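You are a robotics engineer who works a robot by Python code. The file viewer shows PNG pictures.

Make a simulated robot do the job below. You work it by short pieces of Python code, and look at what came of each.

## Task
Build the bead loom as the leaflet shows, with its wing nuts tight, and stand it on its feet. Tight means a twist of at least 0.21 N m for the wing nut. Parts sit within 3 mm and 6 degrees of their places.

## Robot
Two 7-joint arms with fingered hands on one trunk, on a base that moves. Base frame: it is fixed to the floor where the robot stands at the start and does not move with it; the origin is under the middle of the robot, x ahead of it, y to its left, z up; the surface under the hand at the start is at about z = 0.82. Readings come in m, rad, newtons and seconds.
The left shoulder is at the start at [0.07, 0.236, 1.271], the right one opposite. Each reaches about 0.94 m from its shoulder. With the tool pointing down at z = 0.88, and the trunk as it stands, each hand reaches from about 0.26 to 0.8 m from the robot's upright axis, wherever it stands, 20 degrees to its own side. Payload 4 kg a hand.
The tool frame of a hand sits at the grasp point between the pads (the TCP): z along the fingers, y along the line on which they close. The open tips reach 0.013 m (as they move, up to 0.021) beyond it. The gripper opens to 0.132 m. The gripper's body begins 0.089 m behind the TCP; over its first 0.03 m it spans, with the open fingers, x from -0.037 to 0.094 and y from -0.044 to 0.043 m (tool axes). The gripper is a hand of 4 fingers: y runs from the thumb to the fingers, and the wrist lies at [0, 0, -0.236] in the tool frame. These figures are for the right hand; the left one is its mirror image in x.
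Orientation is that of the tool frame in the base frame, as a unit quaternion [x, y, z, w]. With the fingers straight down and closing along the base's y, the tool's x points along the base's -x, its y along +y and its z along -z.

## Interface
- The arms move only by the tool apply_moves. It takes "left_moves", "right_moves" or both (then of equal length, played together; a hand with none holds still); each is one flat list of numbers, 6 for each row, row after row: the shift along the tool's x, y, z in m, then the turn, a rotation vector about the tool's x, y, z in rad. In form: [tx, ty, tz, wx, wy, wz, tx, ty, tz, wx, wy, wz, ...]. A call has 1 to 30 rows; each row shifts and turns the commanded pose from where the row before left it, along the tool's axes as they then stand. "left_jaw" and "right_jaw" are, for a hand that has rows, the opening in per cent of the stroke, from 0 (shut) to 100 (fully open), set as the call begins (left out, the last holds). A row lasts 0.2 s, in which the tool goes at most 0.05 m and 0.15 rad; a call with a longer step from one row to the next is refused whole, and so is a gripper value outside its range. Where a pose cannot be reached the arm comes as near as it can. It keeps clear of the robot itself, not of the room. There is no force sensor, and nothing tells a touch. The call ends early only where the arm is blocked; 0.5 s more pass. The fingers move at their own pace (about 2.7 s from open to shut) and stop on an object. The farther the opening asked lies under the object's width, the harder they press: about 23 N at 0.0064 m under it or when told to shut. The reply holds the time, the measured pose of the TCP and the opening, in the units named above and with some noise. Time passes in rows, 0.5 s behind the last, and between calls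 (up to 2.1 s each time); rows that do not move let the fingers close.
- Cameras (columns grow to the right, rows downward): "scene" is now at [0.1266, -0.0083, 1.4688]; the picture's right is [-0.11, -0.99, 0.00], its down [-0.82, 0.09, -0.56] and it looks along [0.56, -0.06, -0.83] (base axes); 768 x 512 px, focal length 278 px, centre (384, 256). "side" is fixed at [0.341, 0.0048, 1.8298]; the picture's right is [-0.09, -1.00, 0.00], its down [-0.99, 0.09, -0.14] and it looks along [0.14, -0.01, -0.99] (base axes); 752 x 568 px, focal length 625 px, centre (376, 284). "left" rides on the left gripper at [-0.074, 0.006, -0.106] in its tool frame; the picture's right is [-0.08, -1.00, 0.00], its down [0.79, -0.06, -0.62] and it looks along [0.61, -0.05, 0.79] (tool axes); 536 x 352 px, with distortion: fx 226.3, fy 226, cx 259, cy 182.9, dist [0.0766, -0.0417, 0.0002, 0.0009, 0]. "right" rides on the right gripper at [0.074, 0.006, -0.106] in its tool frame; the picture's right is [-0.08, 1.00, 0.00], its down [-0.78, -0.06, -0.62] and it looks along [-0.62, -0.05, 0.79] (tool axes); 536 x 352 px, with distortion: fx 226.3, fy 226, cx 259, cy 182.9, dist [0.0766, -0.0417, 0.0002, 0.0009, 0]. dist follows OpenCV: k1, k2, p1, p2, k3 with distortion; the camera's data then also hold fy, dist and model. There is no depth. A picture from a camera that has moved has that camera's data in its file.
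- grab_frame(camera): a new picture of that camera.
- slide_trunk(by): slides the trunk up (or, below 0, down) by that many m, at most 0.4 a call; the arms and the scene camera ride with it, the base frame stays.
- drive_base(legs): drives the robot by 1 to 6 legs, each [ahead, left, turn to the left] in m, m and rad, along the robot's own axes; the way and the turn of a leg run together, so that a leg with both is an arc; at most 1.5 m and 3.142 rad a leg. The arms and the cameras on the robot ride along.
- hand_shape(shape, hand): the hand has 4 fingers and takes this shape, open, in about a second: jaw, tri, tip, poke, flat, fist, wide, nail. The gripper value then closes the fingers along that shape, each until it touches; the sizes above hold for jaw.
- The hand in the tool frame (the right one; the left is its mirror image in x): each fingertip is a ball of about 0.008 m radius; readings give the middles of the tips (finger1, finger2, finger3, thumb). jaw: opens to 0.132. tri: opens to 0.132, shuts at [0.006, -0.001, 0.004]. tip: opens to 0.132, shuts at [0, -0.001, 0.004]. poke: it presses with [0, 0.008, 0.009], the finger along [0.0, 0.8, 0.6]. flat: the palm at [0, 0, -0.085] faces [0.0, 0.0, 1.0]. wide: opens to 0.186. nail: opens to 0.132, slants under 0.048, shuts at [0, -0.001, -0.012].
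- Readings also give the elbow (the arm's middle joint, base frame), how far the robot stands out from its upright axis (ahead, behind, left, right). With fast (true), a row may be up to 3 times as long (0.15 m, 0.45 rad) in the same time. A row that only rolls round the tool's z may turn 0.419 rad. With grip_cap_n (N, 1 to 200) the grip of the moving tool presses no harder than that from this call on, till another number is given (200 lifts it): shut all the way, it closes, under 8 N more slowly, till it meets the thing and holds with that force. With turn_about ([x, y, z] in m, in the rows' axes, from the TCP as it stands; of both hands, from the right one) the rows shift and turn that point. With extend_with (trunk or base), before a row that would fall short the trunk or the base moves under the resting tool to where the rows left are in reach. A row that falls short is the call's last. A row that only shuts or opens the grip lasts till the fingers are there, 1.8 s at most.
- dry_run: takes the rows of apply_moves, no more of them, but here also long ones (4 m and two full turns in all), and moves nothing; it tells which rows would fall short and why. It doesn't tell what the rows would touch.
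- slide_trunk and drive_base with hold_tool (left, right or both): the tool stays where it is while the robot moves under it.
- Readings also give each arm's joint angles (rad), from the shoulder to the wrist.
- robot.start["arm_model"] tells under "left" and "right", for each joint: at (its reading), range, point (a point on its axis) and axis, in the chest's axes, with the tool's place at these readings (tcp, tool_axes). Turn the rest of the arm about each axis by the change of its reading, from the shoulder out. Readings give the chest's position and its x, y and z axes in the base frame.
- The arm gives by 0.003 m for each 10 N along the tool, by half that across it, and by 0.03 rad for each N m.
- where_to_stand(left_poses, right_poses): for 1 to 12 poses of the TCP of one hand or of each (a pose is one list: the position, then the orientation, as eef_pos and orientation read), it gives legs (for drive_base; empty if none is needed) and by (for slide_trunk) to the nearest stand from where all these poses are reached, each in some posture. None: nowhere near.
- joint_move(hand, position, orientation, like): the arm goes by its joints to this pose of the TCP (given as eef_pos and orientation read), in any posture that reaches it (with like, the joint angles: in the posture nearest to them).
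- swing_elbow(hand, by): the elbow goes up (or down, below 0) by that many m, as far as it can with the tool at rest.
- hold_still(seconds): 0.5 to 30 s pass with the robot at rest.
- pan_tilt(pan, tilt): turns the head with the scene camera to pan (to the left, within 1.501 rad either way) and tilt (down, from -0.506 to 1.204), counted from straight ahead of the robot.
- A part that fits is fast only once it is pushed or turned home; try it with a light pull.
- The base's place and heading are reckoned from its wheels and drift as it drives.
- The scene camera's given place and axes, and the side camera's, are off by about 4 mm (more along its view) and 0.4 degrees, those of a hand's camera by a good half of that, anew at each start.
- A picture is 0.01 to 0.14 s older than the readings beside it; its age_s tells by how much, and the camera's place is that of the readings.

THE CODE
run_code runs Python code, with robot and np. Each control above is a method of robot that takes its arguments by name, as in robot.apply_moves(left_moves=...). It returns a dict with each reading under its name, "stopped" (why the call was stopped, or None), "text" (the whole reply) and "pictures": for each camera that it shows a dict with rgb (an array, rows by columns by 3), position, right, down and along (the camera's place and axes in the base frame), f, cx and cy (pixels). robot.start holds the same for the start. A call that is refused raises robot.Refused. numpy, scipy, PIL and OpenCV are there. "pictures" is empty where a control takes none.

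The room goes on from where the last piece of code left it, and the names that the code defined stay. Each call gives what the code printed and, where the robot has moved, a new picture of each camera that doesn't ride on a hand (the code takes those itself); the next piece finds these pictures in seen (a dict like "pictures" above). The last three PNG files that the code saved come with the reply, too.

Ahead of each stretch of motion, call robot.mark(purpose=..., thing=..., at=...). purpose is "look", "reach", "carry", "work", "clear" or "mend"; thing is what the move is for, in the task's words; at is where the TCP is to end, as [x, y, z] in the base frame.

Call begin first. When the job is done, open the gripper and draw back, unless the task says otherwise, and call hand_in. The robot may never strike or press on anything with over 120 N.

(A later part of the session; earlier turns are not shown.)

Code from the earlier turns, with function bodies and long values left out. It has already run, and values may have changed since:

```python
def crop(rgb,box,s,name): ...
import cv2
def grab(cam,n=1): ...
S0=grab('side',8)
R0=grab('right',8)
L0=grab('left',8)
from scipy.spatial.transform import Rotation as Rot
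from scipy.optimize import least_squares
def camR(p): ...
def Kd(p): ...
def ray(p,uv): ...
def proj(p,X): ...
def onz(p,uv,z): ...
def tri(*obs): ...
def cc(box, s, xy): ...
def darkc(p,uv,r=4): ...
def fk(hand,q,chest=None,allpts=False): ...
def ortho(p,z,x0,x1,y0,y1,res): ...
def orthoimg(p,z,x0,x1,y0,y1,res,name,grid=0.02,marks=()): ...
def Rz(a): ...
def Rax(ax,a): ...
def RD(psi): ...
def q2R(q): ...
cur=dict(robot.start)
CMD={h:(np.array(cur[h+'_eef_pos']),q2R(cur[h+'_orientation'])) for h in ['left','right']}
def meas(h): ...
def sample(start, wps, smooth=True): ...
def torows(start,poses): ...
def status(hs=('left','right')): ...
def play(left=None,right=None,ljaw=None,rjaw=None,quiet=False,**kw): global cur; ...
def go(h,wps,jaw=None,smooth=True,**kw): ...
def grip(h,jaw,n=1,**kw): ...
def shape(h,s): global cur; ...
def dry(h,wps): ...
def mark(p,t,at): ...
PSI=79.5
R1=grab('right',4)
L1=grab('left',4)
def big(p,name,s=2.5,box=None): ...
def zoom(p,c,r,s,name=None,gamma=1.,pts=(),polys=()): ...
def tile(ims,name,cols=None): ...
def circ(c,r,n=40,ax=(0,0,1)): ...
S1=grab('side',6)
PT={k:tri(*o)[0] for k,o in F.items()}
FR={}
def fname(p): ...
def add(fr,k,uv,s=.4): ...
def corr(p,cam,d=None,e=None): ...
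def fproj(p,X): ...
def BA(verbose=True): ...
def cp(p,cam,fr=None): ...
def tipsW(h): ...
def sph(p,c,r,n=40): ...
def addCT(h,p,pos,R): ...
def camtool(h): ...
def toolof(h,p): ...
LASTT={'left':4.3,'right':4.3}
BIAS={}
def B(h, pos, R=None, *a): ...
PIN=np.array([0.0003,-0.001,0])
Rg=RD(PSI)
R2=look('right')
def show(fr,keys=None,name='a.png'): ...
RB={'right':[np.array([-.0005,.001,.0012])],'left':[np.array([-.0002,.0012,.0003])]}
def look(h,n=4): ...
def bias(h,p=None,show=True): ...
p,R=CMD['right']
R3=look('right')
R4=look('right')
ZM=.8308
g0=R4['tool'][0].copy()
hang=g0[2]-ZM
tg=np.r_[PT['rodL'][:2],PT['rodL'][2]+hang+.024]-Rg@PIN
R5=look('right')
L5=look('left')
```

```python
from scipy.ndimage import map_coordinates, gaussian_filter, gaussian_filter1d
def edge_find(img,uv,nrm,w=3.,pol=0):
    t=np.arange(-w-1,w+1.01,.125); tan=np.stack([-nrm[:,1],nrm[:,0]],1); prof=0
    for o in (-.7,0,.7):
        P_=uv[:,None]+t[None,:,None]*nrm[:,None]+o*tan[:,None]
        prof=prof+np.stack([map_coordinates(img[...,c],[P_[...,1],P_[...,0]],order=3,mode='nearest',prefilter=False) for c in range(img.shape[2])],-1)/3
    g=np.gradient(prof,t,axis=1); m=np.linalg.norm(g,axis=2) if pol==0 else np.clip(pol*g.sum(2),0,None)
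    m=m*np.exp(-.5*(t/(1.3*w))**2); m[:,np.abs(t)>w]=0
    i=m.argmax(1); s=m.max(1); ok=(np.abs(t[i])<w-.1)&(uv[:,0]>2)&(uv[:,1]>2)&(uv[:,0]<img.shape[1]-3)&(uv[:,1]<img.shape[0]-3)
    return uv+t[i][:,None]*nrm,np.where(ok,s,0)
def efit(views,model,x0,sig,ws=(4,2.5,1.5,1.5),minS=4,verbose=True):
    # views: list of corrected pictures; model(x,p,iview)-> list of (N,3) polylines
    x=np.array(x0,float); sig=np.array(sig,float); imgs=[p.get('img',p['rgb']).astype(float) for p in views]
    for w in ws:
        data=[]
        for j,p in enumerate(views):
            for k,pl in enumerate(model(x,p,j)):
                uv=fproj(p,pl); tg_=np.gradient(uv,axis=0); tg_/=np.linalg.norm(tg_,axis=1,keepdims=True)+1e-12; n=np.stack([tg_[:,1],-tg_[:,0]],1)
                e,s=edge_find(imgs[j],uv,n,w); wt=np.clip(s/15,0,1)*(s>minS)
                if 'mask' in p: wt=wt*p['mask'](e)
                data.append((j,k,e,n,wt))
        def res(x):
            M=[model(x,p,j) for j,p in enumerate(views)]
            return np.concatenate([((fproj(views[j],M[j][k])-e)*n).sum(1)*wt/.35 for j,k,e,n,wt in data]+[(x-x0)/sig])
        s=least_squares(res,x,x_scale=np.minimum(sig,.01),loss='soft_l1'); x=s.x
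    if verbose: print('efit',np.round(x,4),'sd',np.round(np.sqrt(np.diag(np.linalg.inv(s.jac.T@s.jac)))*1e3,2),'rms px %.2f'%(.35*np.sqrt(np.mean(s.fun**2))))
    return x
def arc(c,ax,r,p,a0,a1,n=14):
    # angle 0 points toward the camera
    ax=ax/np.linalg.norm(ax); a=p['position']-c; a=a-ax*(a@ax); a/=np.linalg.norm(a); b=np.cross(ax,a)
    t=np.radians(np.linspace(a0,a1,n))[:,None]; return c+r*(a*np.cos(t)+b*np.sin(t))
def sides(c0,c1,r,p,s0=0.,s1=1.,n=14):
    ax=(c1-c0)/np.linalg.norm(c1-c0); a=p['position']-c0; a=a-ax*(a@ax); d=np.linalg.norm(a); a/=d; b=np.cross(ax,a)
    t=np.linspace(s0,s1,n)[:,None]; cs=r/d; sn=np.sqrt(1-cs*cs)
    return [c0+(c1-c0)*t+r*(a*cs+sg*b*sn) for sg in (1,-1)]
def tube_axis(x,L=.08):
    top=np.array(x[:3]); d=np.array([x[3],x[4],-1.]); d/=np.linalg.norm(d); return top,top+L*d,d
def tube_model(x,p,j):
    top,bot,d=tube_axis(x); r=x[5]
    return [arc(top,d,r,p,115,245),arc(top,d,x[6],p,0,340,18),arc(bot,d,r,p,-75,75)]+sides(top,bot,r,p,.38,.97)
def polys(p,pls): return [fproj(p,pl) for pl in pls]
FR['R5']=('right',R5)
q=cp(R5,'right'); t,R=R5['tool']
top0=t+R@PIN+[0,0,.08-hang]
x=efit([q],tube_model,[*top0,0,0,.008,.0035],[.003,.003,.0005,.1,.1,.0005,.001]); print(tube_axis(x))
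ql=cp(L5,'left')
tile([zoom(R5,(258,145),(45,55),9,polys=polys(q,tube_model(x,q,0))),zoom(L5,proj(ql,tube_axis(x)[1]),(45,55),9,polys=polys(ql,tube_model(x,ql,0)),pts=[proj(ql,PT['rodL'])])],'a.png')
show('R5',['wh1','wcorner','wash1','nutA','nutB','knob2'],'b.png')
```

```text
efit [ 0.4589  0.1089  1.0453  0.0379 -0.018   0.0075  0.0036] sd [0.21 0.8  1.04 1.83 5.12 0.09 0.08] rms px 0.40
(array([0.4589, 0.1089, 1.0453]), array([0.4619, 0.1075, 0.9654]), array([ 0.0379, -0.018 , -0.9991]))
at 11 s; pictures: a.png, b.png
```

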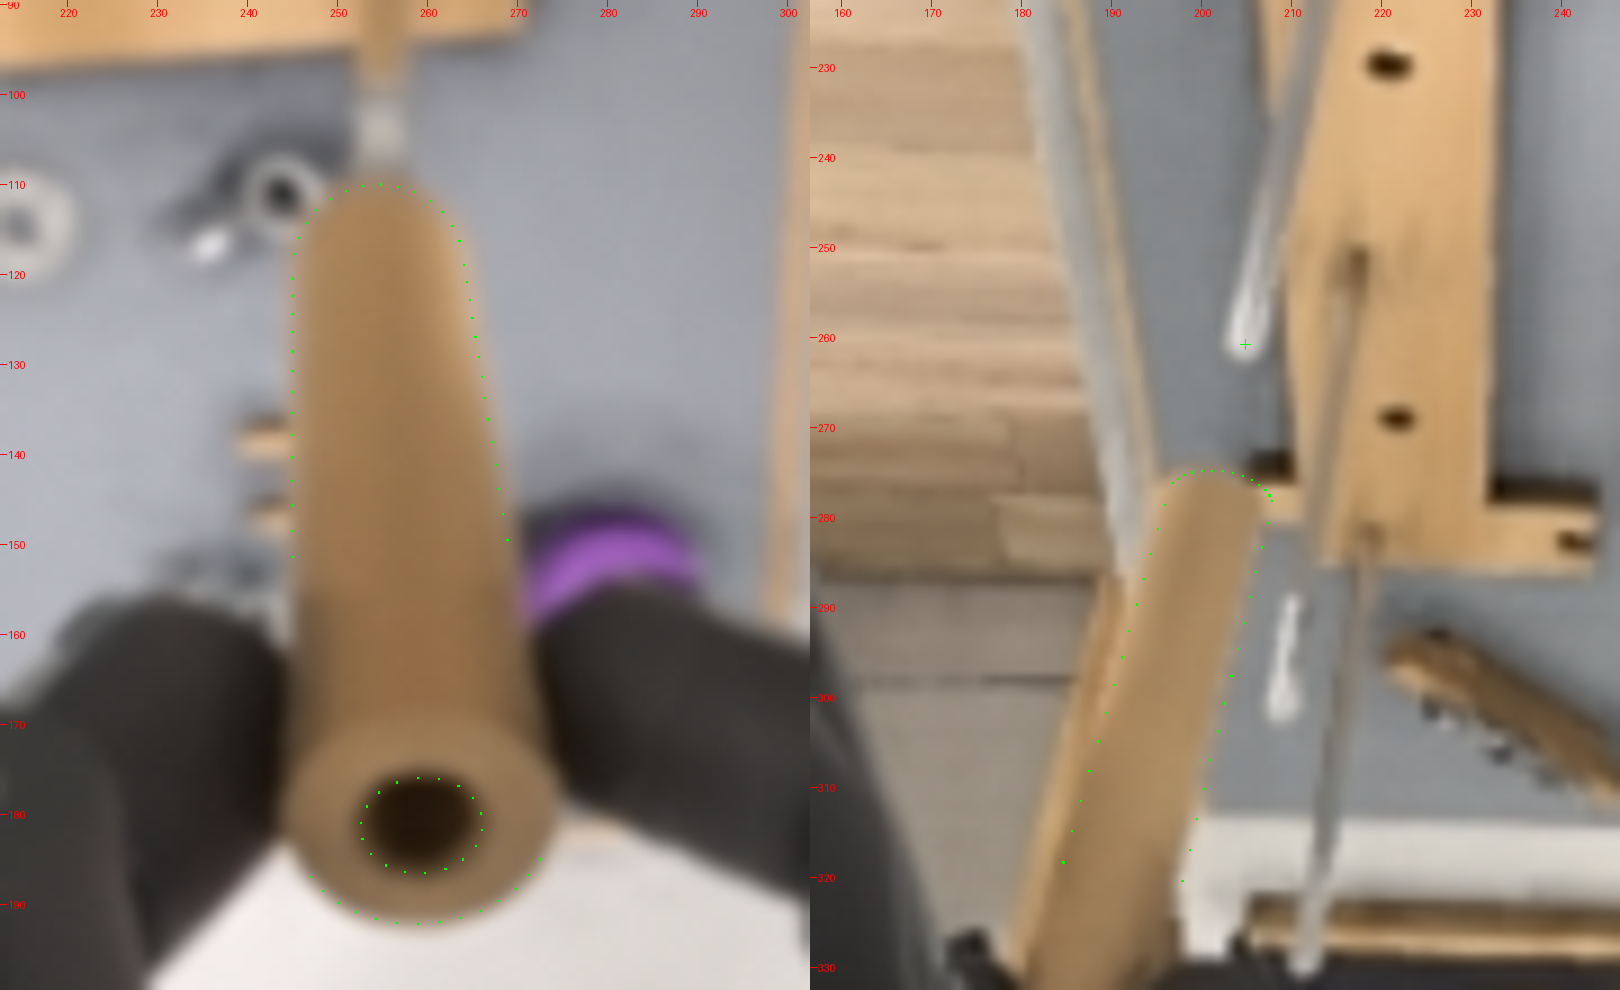

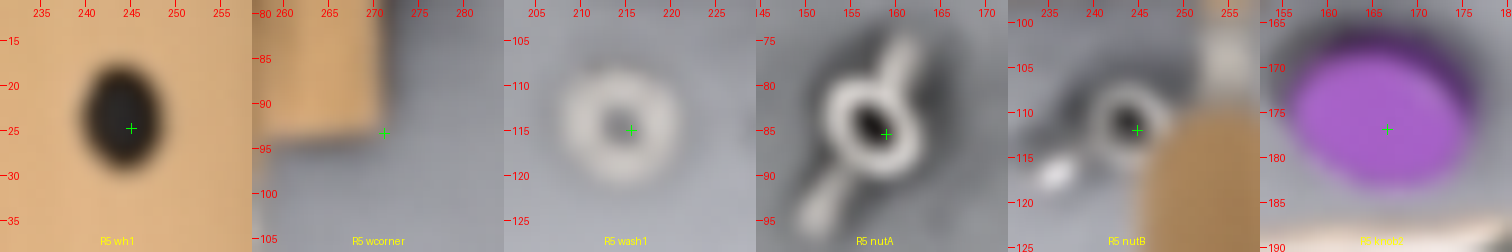

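```python
add('R5','wh1',darkc(R5,(244,23),8),.25);add('R5','wcorner',(271.2,93.5),.5);add('R5','wash1',(214.4,114.4),.3);add('R5','nutA',(157.5,84.4),.3);add('R5','nutB',(243.8,111),.4);add('R5','knob2',(165.6,176),.4)
BA(['rodL','rodM','rodR','wh1','wash1','tube2','tube3'])
q=cp(R5,'right','R5'); ql=cp(L1,'left','L1'); ql['rgb']=L5['rgb']
def tube_model2(x,p,j):
    if j==0: return tube_model(x,p,j)
    top,bot,d=tube_axis(x); r=x[5]
    return [arc(bot,d,r,p,-70,70)]+sides(top,bot,r,p,.3,.97)
x=efit([q,ql],tube_model2,x,[.003,.003,.001,.1,.1,.0005,.001]); top,bot,d=tube_axis(x); print(top,bot,d,'rod',PT['rodL'])
tile([zoom(R5,(258,145),(45,55),9,polys=polys(q,tube_model(x,q,0)),pts=proj(q,[PT['rodL'],PT['rodL']-[0,0,.02],PT['rodL']-[0,0,.1]])),zoom(L5,proj(ql,bot),(45,55),9,polys=polys(ql,tube_model2(x,ql,1)),pts=[proj(ql,PT['rodL'])])],'a.png')
```

```text
cost 25.739717597889147 n 289 135
side [-1.5 -0.8 -3.8 -0.1 -1.3 -4.6] +- [2.2 2.3 2.5 2.3 2.3 1.8]
scene [ 1.2 -0.5 -6.1  1.7 -2.2 -1. ] +- [2.  2.1 2.2 2.9 2.9 2.3]
left [-0.3  0.   0.   1.1 -0.2 -0.8] +- [0.9 1.2 1.4 1.7 1.9 1.8]
right [ 1.4 -0.6  2.4 -0.   0.2  0.2] +- [0.9 1.1 1.4 1.8 1.9 1.8]
rodL [0.4611 0.1086 0.9411] [0.7 0.8 1.6]
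rodM [ 0.4385 -0.0107  0.9408] [0.7 0.8 1.6]
rodR [ 0.4166 -0.1296  0.941 ] [0.8 0.9 1.6]
tube2 [ 0.6587 -0.1536  0.9115] [0.9 0.9 1.7]
tube3 [ 0.6496 -0.2026  0.9115] [1.2 1.1 1.7]
wash1 [0.5286 0.1407 0.8327] [0.8 0.8 1.9]
wh1 [0.4591 0.0545 0.8406] [0.7 0.7 1.7]
S0 rms 0.14 [0. 0. 0. 0. 0. 0.] []
C0 rms 0.25 [ 0.1 -0.  -0.1  0.2 -0.2 -0.1] []
R0 rms 0.20 [ 0.  -0.2 -0.5  0.4 -0.1  0.3] []
L0 rms 0.24 [-0.  -0.6 -0.5  0.8 -0.4 -0. ] []
R1 rms 0.14 [-0.3  0.4  0.5 -0.7 -0.8 -0.3] []
L1 rms 0.22 [-0.   0.6  0.5 -0.5  0.3 -0.2] []
R2 rms 0.13 [ 0.2 -0.5 -0.1  0.7  0.3  0.5] []
R5 rms 0.26 [ 0.3  0.2  0.3 -0.4  0.6 -0.5] []
efit [ 0.4583  0.1094  1.0457  0.0394 -0.0135  0.0076  0.0035] sd [0.07 0.14 0.14 1.54 2.75 0.05 0.06] rms px 0.37
[0.4583 0.1094 1.0457] [0.4614 0.1083 0.9657] [ 0.0394 -0.0135 -0.9991] rod [0.4611 0.1086 0.9411]
at 11 s; pictures: a.png
```

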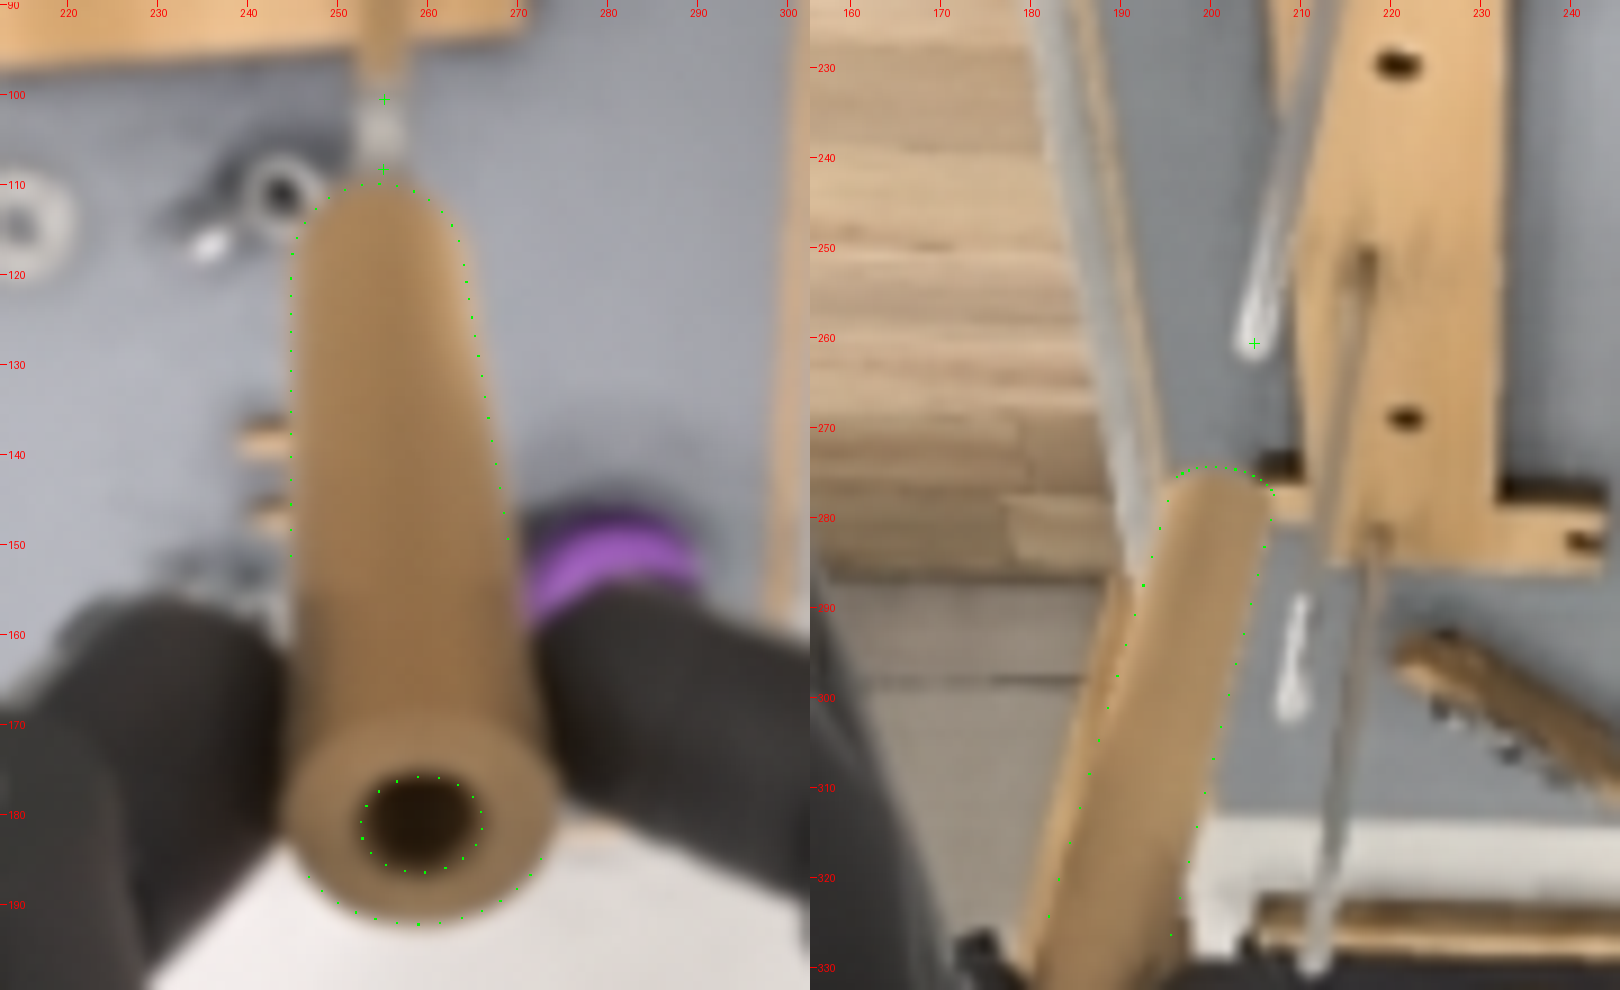

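```python
def align(a,b):
    a=np.array(a,float)/np.linalg.norm(a);b=np.array(b,float)/np.linalg.norm(b); v=np.cross(a,b); s=np.linalg.norm(v)
    return np.eye(3) if s<1e-9 else Rot.from_rotvec(v/s*np.arctan2(s,a@b)).as_matrix()
def rel(h,Xn,Xt,dR=np.eye(3),*a):
    p,R=CMD[h]; return (np.array(Xt,float)+dR@(p-Xn),dR@R)+a
DN=np.array([0,0,-1.]); UP=-DN
dR=align(d,DN)
go('right',[rel('right',bot,PT['rodL']+[0,0,.002],dR,.008)])
R6=look('right');bias('right',R6);L6=look('left')
q=cp(R6,'right'); ql['rgb']=L6['rgb']
x=efit([ql],lambda x,p,j:tube_model2(x,p,1),[*(PT['rodL']+[0,0,.082]),0,0,.0076,.0035],[.003,.0007,.0007,.03,.005,.0002,.001]); top,bot,d=tube_axis(x); print(top,bot,d,'rod',PT['rodL'])
tile([zoom(R6,(258,145),(45,55),9),zoom(L6,proj(ql,bot),(45,55),9,polys=polys(ql,tube_model2(x,ql,1)),pts=[proj(ql,PT['rodL'])])],'a.png')
```

```text
right t=12.0 pos [0.4596 0.1082 1.0133] err mm [-3.   0.3  0.2] rot mrad [-3.1 -2.4  2.8] open 0.0144 q [1.981, -0.105, -1.885, 1.538, -1.203, 0.456, 0.267]
right tool [0.4612 0.1086 1.0133] bias mm [-1.43  0.7   0.16] mrad [-3.2 -1.8  3.2] cam-eef [1.6 1.1 0.3]
efit [ 0.4562  0.1083  1.0244  0.0619 -0.0019  0.0091  0.0035] sd [0.56 0.77 0.58 8.42 5.47 0.15 1.  ] rms px 0.61
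[0.4562 0.1083 1.0244] [0.4611 0.1082 0.9445] [ 0.0618 -0.0019 -0.9981] rod [0.4611 0.1086 0.9411]
at 12 s; pictures: scene, side, a.png
```

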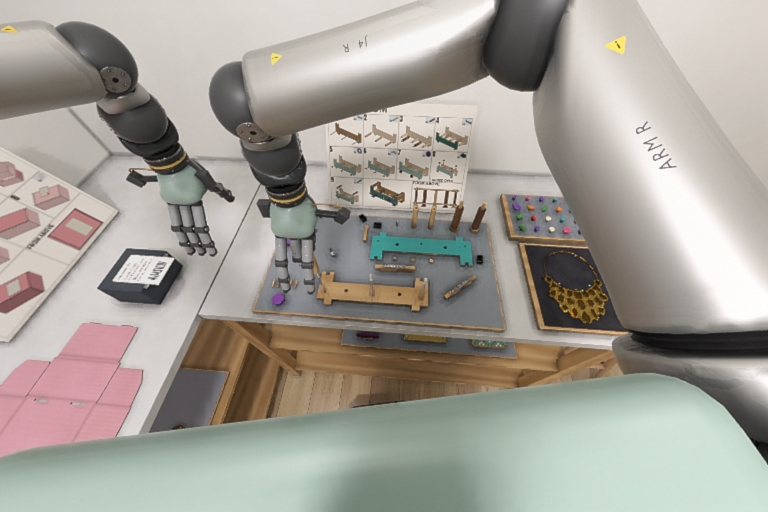

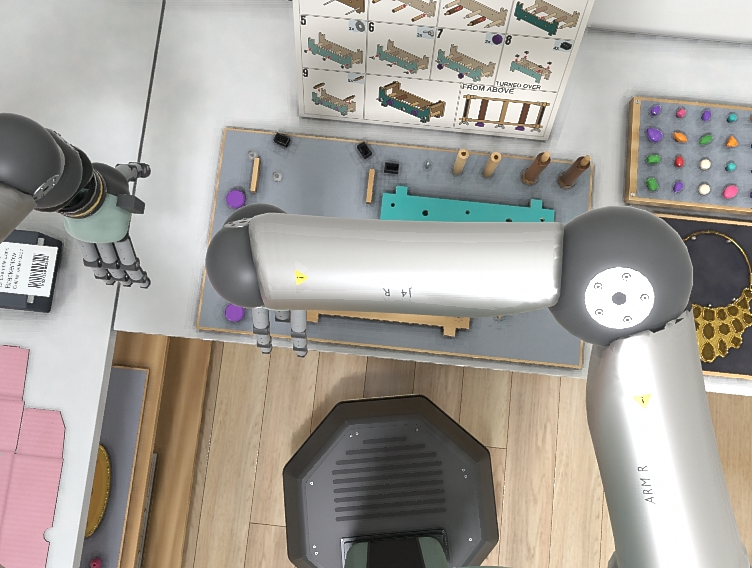

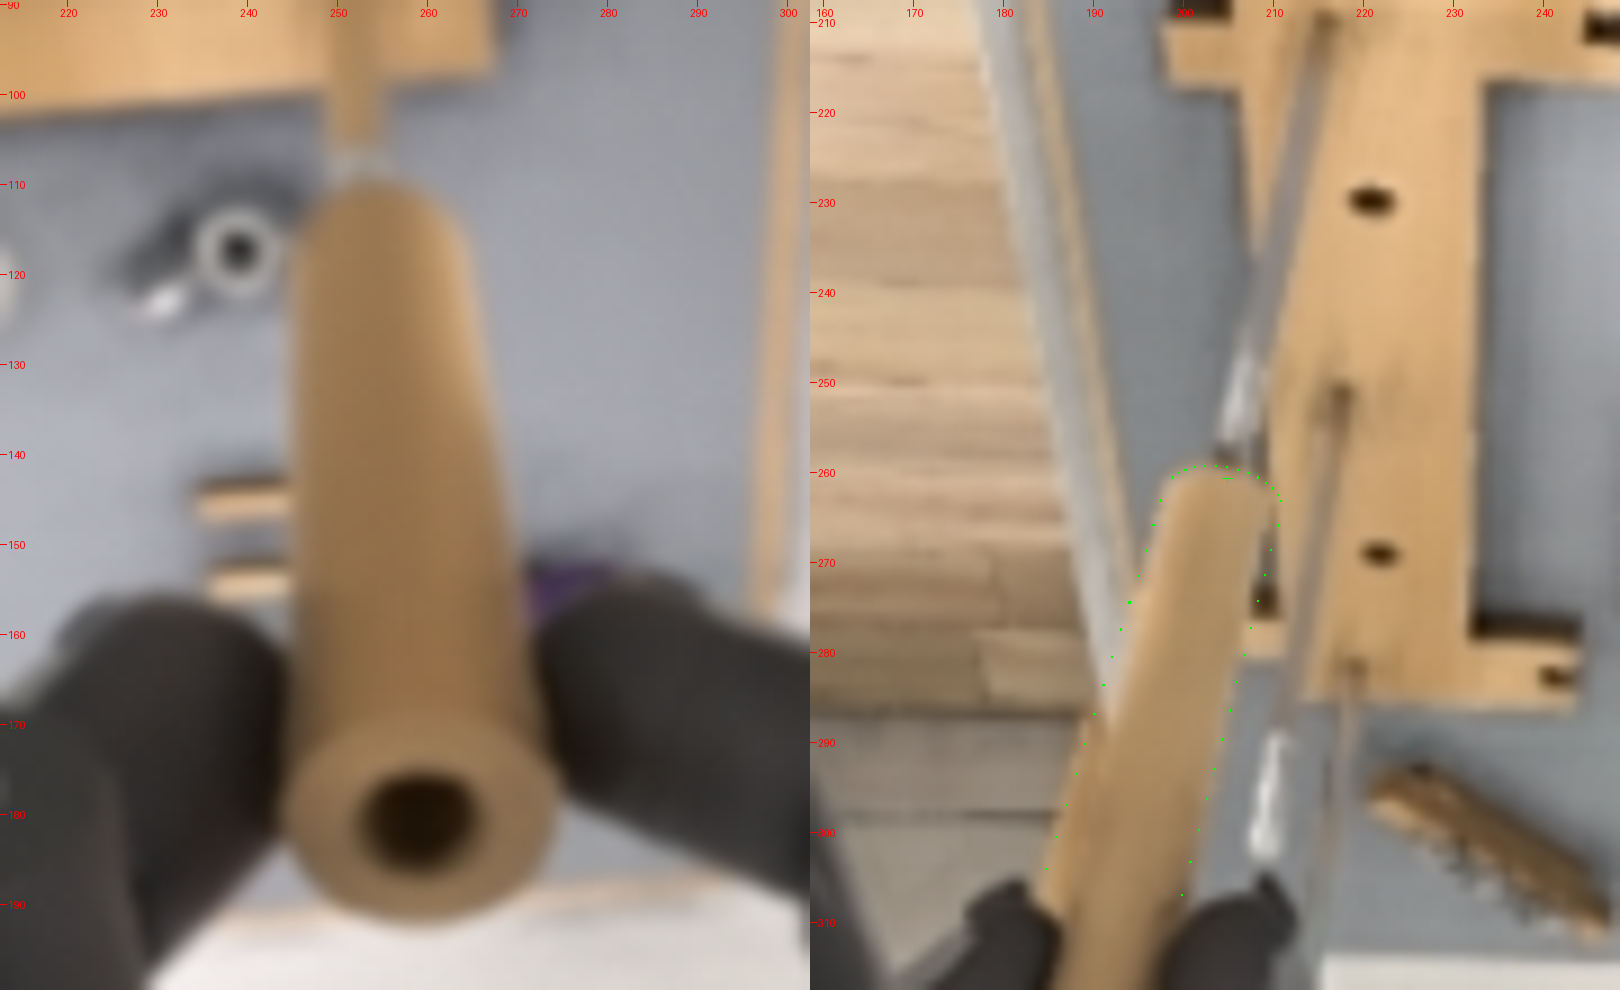

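```python
def seg(a,b,n=None,m=.0018):
    a=np.array(a,float);b=np.array(b,float);L=np.linalg.norm(b-a); m=min(m,L*.3); n=n or int(np.clip(L/.004,3,22)); return a+(b-a)*np.linspace(m/L,1-m/L,n)[:,None]
# plate frame: u along the length, v toward the posts, origin middle rod. dims:
DIM=dict(L=.1395,b=.018,t1=.100,t2=.118,th=.016,c=.030,p=.107,H=.062,n1=.118,n2=.128,nd=.009,rod=.1212,ru=.0678,rv=.008,rr=.0045,hr=.0028)
DK=list(DIM)
def outline(D):
    h=[(D['t1'],-D['b']),(D['t1'],-D['b']-D['th']),(D['t2'],-D['b']-D['th']),(D['t2'],-D['b']),(D['L'],-D['b']),(D['L'],D['H']),(D['n2'],D['H']),(D['n2'],D['H']-D['nd']),(D['n1'],D['H']-D['nd']),(D['n1'],D['H']),(D['p'],D['H']),(D['p'],D['c'])]
    return np.array(h+[(-a,b) for a,b in h[::-1]])
def plateT(x,y,z,yaw): # yaw: direction of v (posts) in degrees
    v=Rz(yaw)@[1.,0,0]; return np.array([x,y,z]),np.stack([np.cross(v,[0,0,1.]),v,[0,0,1.]],1)
def plate_lines(T,D=None,holes=True,small=False,w=0.):
    D=D or DIM; o,R=T; P_=outline(D); W=lambda a:o+R@[a[0],a[1],w]
    out=[seg(W(P_[i]),W(P_[(i+1)%len(P_)]),int(np.clip(np.linalg.norm(outline(DIM0)[i]-outline(DIM0)[(i+1)%len(P_)])/.004,3,22))) for i in range(len(P_))]
    if holes: out+=[circ(W((s*D['ru'],D['rv'])),D['rr'],14,R[:,2]) for s in (1,-1)]
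    if small: out+=[circ(W((s*D['rod'],0)),D['hr'],12,R[:,2]) for s in (1,0,-1)]
    return out
DIM0=dict(DIM)
Tw0=[*PT['rodM'][:2],.8405,-10.6]; Tt0=[*PT['t3'][:2],PT['t3'][2],169.2]
V=[cp(S1,'side'),cp(R0,'right','R0'),cp(L0,'left','L0'),cp(R5,'right','R5'),cp(R1,'right','R1')]
ims=[]
for p in V[:1]:
    ims.append(zoom(p,(384,298),(100,45),8,polys=polys(p,plate_lines(plateT(*Tw0)))));ims.append(zoom(p,(466,218),(100,45),8,polys=polys(p,plate_lines(plateT(*Tt0),small=True))))
tile(ims,'a.png',1)
```

```text
at 12 s; pictures: a.png
```

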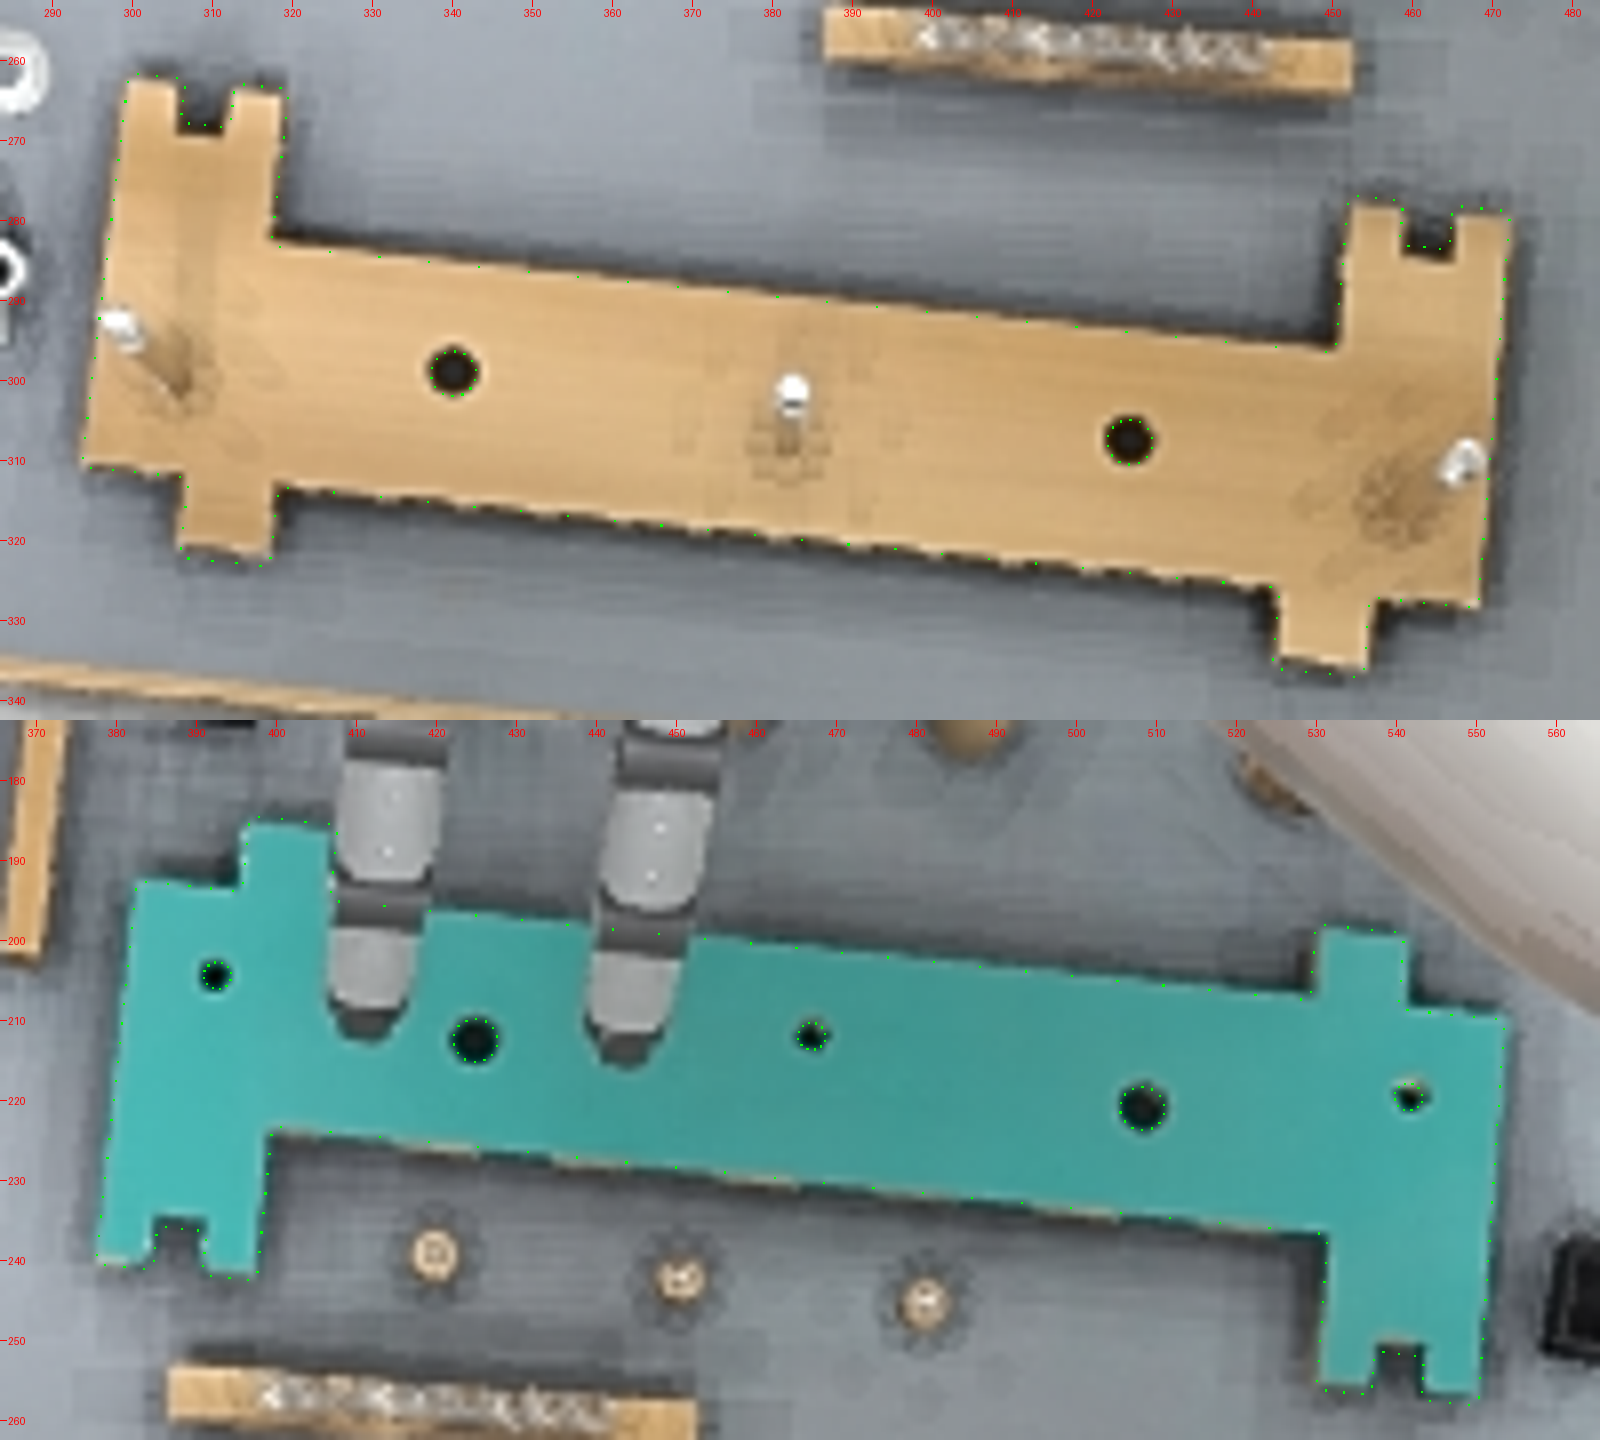

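```python
def handmask(p,thr=75):
    g=cv2.GaussianBlur(p['rgb'],(0,0),1).astype(int); dark=((g.max(2)<thr)).astype(np.uint8)
    dark=cv2.morphologyEx(dark,cv2.MORPH_OPEN,np.ones((13,13),np.uint8)); dark=cv2.dilate(dark,np.ones((9,9),np.uint8))
    def m(e):
        u=np.clip(np.round(e[:,0]).astype(int),0,dark.shape[1]-1);v=np.clip(np.round(e[:,1]).astype(int),0,dark.shape[0]-1); return 1.-dark[v,u]
    return m
V=[cp(S1,'side'),cp(R0,'right','R0'),cp(L0,'left','L0'),cp(R5,'right','R5'),cp(S0,'side'),cp(R1,'right','R1'),cp(R0,'right','R0')]
for p in V: p['mask']=handmask(p)
def m_all(x,p,j):
    D=dict(zip(DK,x[8:]))
    if j<4: return plate_lines(plateT(*x[:4]),D)+[circ(plateT(*x[:4])[0]+[9,9,0],.01,4)]
    return plate_lines(plateT(*x[4:8]),D,small=True)
xx=efit(V,m_all,Tw0+Tt0+[DIM[k] for k in DK],[.001,.001,.0003,.3]*2+[.002]*len(DK),ws=(2,1.5,1.2))
DIM=dict(zip(DK,xx[8:])); print({k:round(v*1e3,1) for k,v in DIM.items()}); Tw=list(xx[:4]);Tt=list(xx[4:8])
o,R=plateT(*Tw); print([o+R@[s*DIM['rod'],0,0] for s in (-1,0,1)],[PT[k] for k in ('rodL','rodM','rodR')])
q=cp(R6,'right'); q['mask']=handmask(q)
xw=efit([q],lambda x,p,j:plate_lines(plateT(x[0],x[1],Tw[2],x[2])),[Tw[0],Tw[1],Tw[3]],[.003,.003,.3],ws=(3,2,1.2))
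o,R=plateT(xw[0],xw[1],Tw[2],xw[2]); rodb=o+R@[-DIM['rod'],0,0]; print('rod apparent',rodb)
x=efit([q],tube_model,[*(PT['rodL']+[0,0,.082]),0,0,.0076,.0035],[.003,.003,.0003,.1,.1,.0002,.001]); top,bot,d=tube_axis(x); print(top,bot,d)
zoom(R6,(250,100),(70,100),6,'a.png',polys=polys(q,plate_lines((o,R))+tube_model(x,q,0)+sides(rodb,rodb+[0,0,.1],.0025,q)))
```

```text
efit [  0.4389  -0.0105   0.8411 -10.6923   0.5833  -0.1616   0.8438 169.3541   0.1398   0.0182   0.1007   0.1191   0.014    0.0302   0.1072   0.0601   0.1185
   0.1285   0.0097   0.1221   0.0678   0.008    0.0046   0.0027] sd [ 0.11  0.04  0.07 17.03  0.1   0.05  0.1  31.29  0.05  0.11  0.1   0.1   0.1   0.11  0.05  0.13  0.1   0.12  0.13  0.12  0.06  0.11  0.04  0.07] rms px 0.23
{'L': np.float64(139.8), 'b': np.float64(18.2), 't1': np.float64(100.7), 't2': np.float64(119.1), 'th': np.float64(14.0), 'c': np.float64(30.2), 'p': np.float64(107.2), 'H': np.float64(60.1), 'n1': np.float64(118.5), 'n2': np.float64(128.5), 'nd': np.float64(9.7), 'rod': np.float64(122.1), 'ru': np.float64(67.8), 'rv': np.float64(8.0), 'rr': np.float64(4.6), 'hr': np.float64(2.7)}
[array([0.4615, 0.1094, 0.8411]), array([ 0.4389, -0.0105,  0.8411]), array([ 0.4162, -0.1305,  0.8411])] [array([0.4611, 0.1086, 0.9411]), array([ 0.4385, -0.0107,  0.9408]), array([ 0.4166, -0.1296,  0.941 ])]
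efit [  0.4388  -0.0117 -10.7018] sd [ 0.12  0.04 62.15] rms px 0.13
rod apparent [0.4615 0.1083 0.8411]
efit [ 0.4604  0.1089  1.0232  0.0048 -0.0059  0.0076  0.0035] sd [0.09 0.3  0.36 1.68 2.78 0.06 0.07] rms px 0.31
[0.4604 0.1089 1.0232] [0.4607 0.1084 0.9432] [ 0.0048 -0.0059 -1.    ]
at 12 s; pictures: a.png
```

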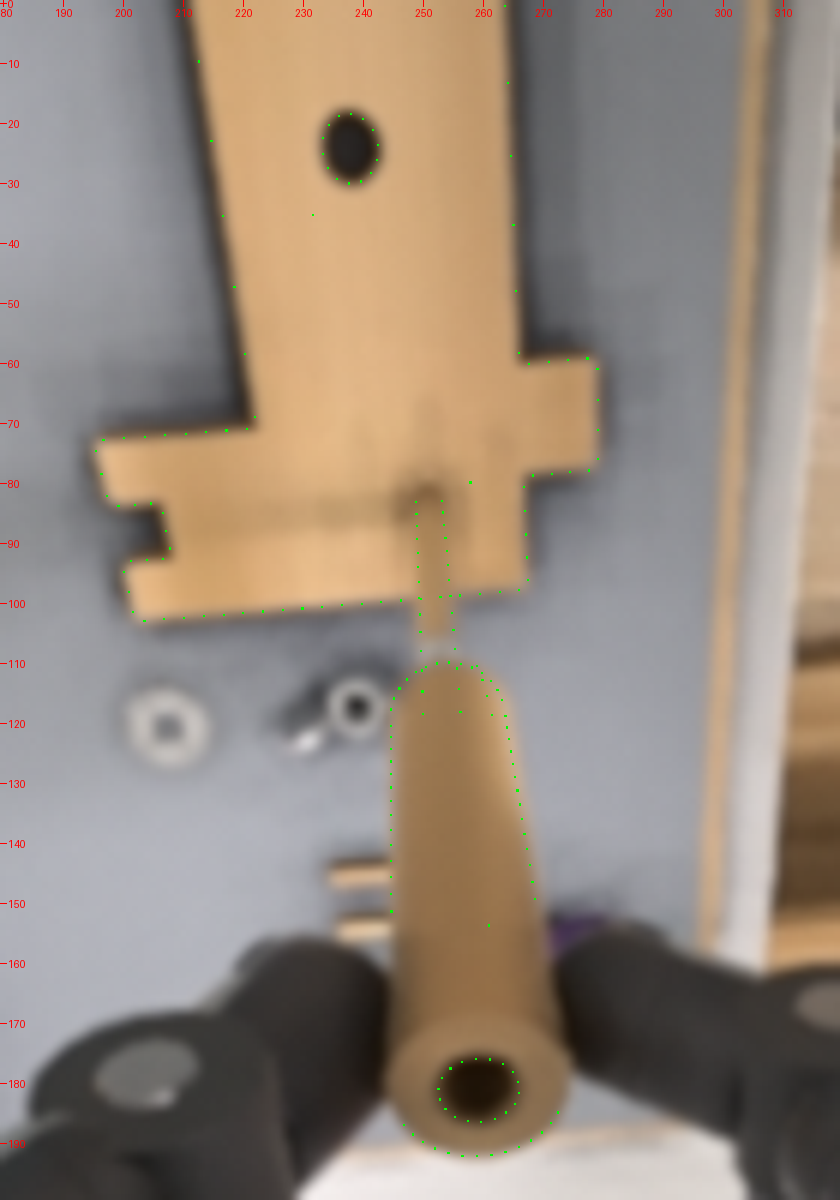

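```python
tgt=np.r_[rodb[0]+.0002,rodb[1],bot[2]]
go('right',[rel('right',bot,tgt,np.eye(3),.004),rel('right',bot,tgt-[0,0,.014],np.eye(3),.004)],smooth=False)
R7=look('right');bias('right',R7);L7=look('left')
q=cp(R7,'right'); q['mask']=handmask(q)
def fit_wood(q,guess=None,z=None,sig=(.003,.003,.5),verbose=True,ws=(3,2,1.2),small=False):
    g=guess or Tw; z=g[2] if z is None else z
    xw=efit(q if isinstance(q,list) else [q],lambda x,p,j:plate_lines(plateT(x[0],x[1],z,x[2]),small=small),[g[0],g[1],g[3]],sig,ws=ws,verbose=verbose); return [xw[0],xw[1],z,xw[2]]
o,R=plateT(*fit_wood(q)); rodb=o+R@[-DIM['rod'],0,0]; print('rod apparent',rodb)
x=efit([q],tube_model,[*(top-[0,0,.014]),0,0,.0076,.0035],[.003,.003,.0003,.1,.1,.0002,.001]); top,bot,d=tube_axis(x); print(top,bot,d)
tile([zoom(R7,(258,135),(45,65),8,polys=polys(q,tube_model(x,q,0))),zoom(L7,proj(ql,bot),(45,65),8)],'a.png')
```

```text
right t=13.4 pos [0.4611 0.1077 0.9982] err mm [-2.5 -0.1 -0.9] rot mrad [-3.1 -2.4  2.8] open 0.0144 q [1.955, -0.108, -1.901, 1.534, -1.189, 0.431, 0.267]
right tool [0.4627 0.108  0.999 ] bias mm [-0.89  0.14 -0.11] mrad [-3.  -2.2  2.7] cam-eef [ 2.5 -0.   1.6]
efit [  0.4391  -0.0117 -10.6575] sd [ 0.14  0.08 84.03] rms px 0.08
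rod apparent [0.4616 0.1083 0.8411]
efit [ 0.462   0.1079  1.0093  0.0002 -0.0005  0.0077  0.0035] sd [0.08 0.25 0.3  1.5  2.5  0.05 0.06] rms px 0.22
[0.462  0.1079 1.0093] [0.462  0.1079 0.9293] [ 0.0002 -0.0005 -1.    ]
at 13 s; pictures: scene, side, a.png
```

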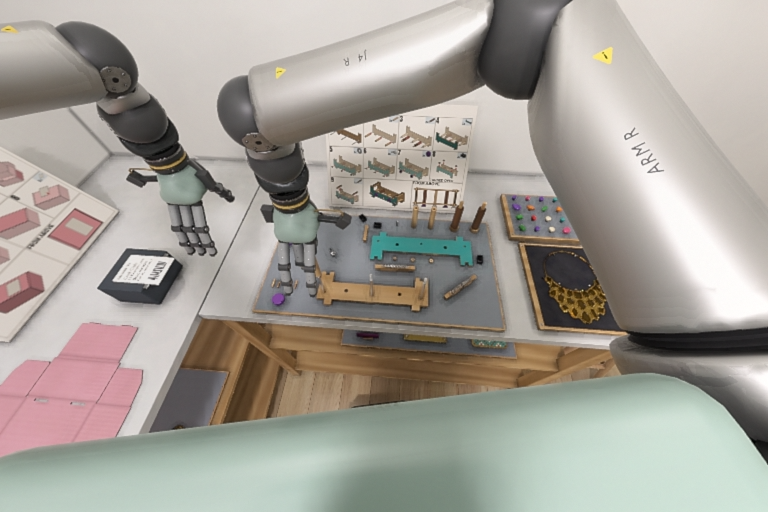

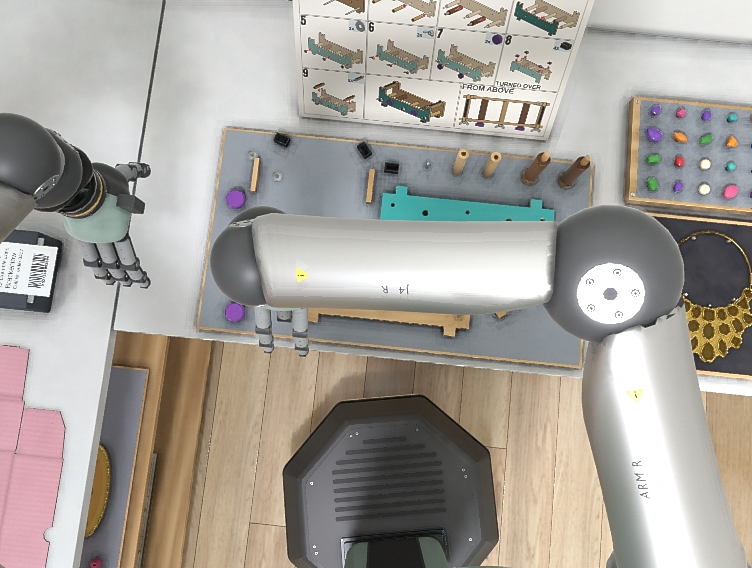

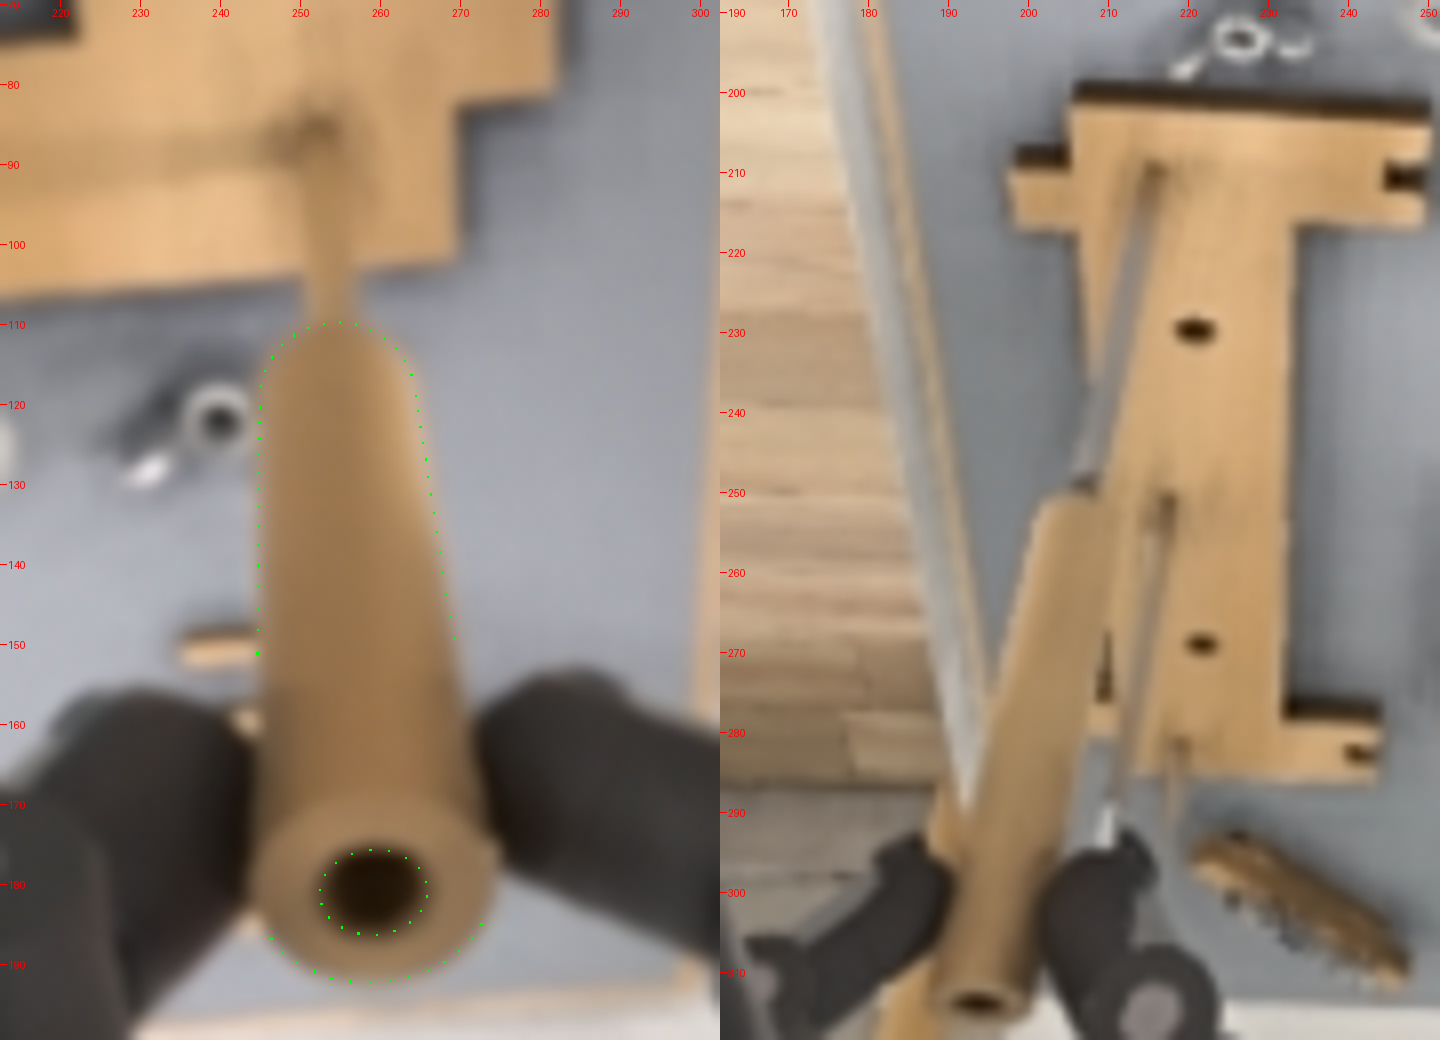

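```python
go('right',[rel('right',bot,np.r_[rodb[:2],Tw[2]+.012],np.eye(3),.016),rel('right',bot,np.r_[rodb[:2],Tw[2]+.0002],np.eye(3),.006)])
R8=look('right');bias('right',R8)
mark('clear','first spacer',CMD['right'][0]+[0,0,.05])
grip('right',.034)
R9=look('right')
def pinchpos(X,z,R): return np.r_[X[:2],z]-R@PIN*[1,1,0]
Rg=RD(PSI); tg=pinchpos(PT['tube2'],.9035,Rg)
mark('reach','second spacer',tg)
p=R8['tool'][0]
go('right',[B('right',p+[0,0,.055],None,.025),B('right',[p[0]+.06,p[1]-.05,.985],Rg,.04),B('right',tg+[0,0,.05],Rg,.045),B('right',tg+[0,0,.022],Rg,.015)])
R10=look('right');bias('right',R10)
q=cp(R10,'right')
x=efit([q],tube_model,[*PT['tube2'],0,0,.0077,.0035],[.003,.003,.0002,.001,.001,.0002,.001]); print(x[:3]-PT['tube2'])
tile([zoom(R8,(258,145),(45,65),6),zoom(R9,(258,145),(45,65),6),zoom(R10,(258,145),(45,65),6,polys=polys(q,tube_model(x,q,0)))],'a.png')
```

```text
right t=16.0 pos [0.4619 0.1079 0.912 ] err mm [-1.3 -0.3  0.9] rot mrad [-3.1 -2.4  2.8] open 0.0131 q [1.806, -0.147, -2.012, 1.494, -1.089, 0.304, 0.264]
right tool [0.4623 0.1082 0.9114] bias mm [-0.96  0.03  0.3 ] mrad [-3.6 -2.   2.7] cam-eef [ 0.4  0.1 -0.6]
right t=17.7 pos [0.4619 0.1081 0.9121] err mm [-1.3 -0.1  1. ] rot mrad [-3.1 -2.4  2.8] open 0.0336 q [1.806, -0.147, -2.012, 1.494, -1.091, 0.304, 0.264]
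right t=21.2 pos [ 0.6573 -0.1535  0.927 ] err mm [-1.4 -0.3  1.8] rot mrad [2.8 2.9 0.5] open 0.0336 q [1.805, 0.227, -2.215, 1.129, -1.112, 0.452, -0.45]
right tool [ 0.6574 -0.1538  0.9262] bias mm [-1.3  -0.59  1.02] mrad [2.7 1.7 1.1] cam-eef [ 0.  -1.2 -0.8]
efit [ 0.6586 -0.1543  0.9115  0.0014 -0.      0.0081  0.0032] sd [0.07 0.13 0.2  1.31 0.95 0.05 0.06] rms px 0.19
[-0.0001 -0.0007  0.    ]
at 21 s; pictures: scene, side, a.png
```

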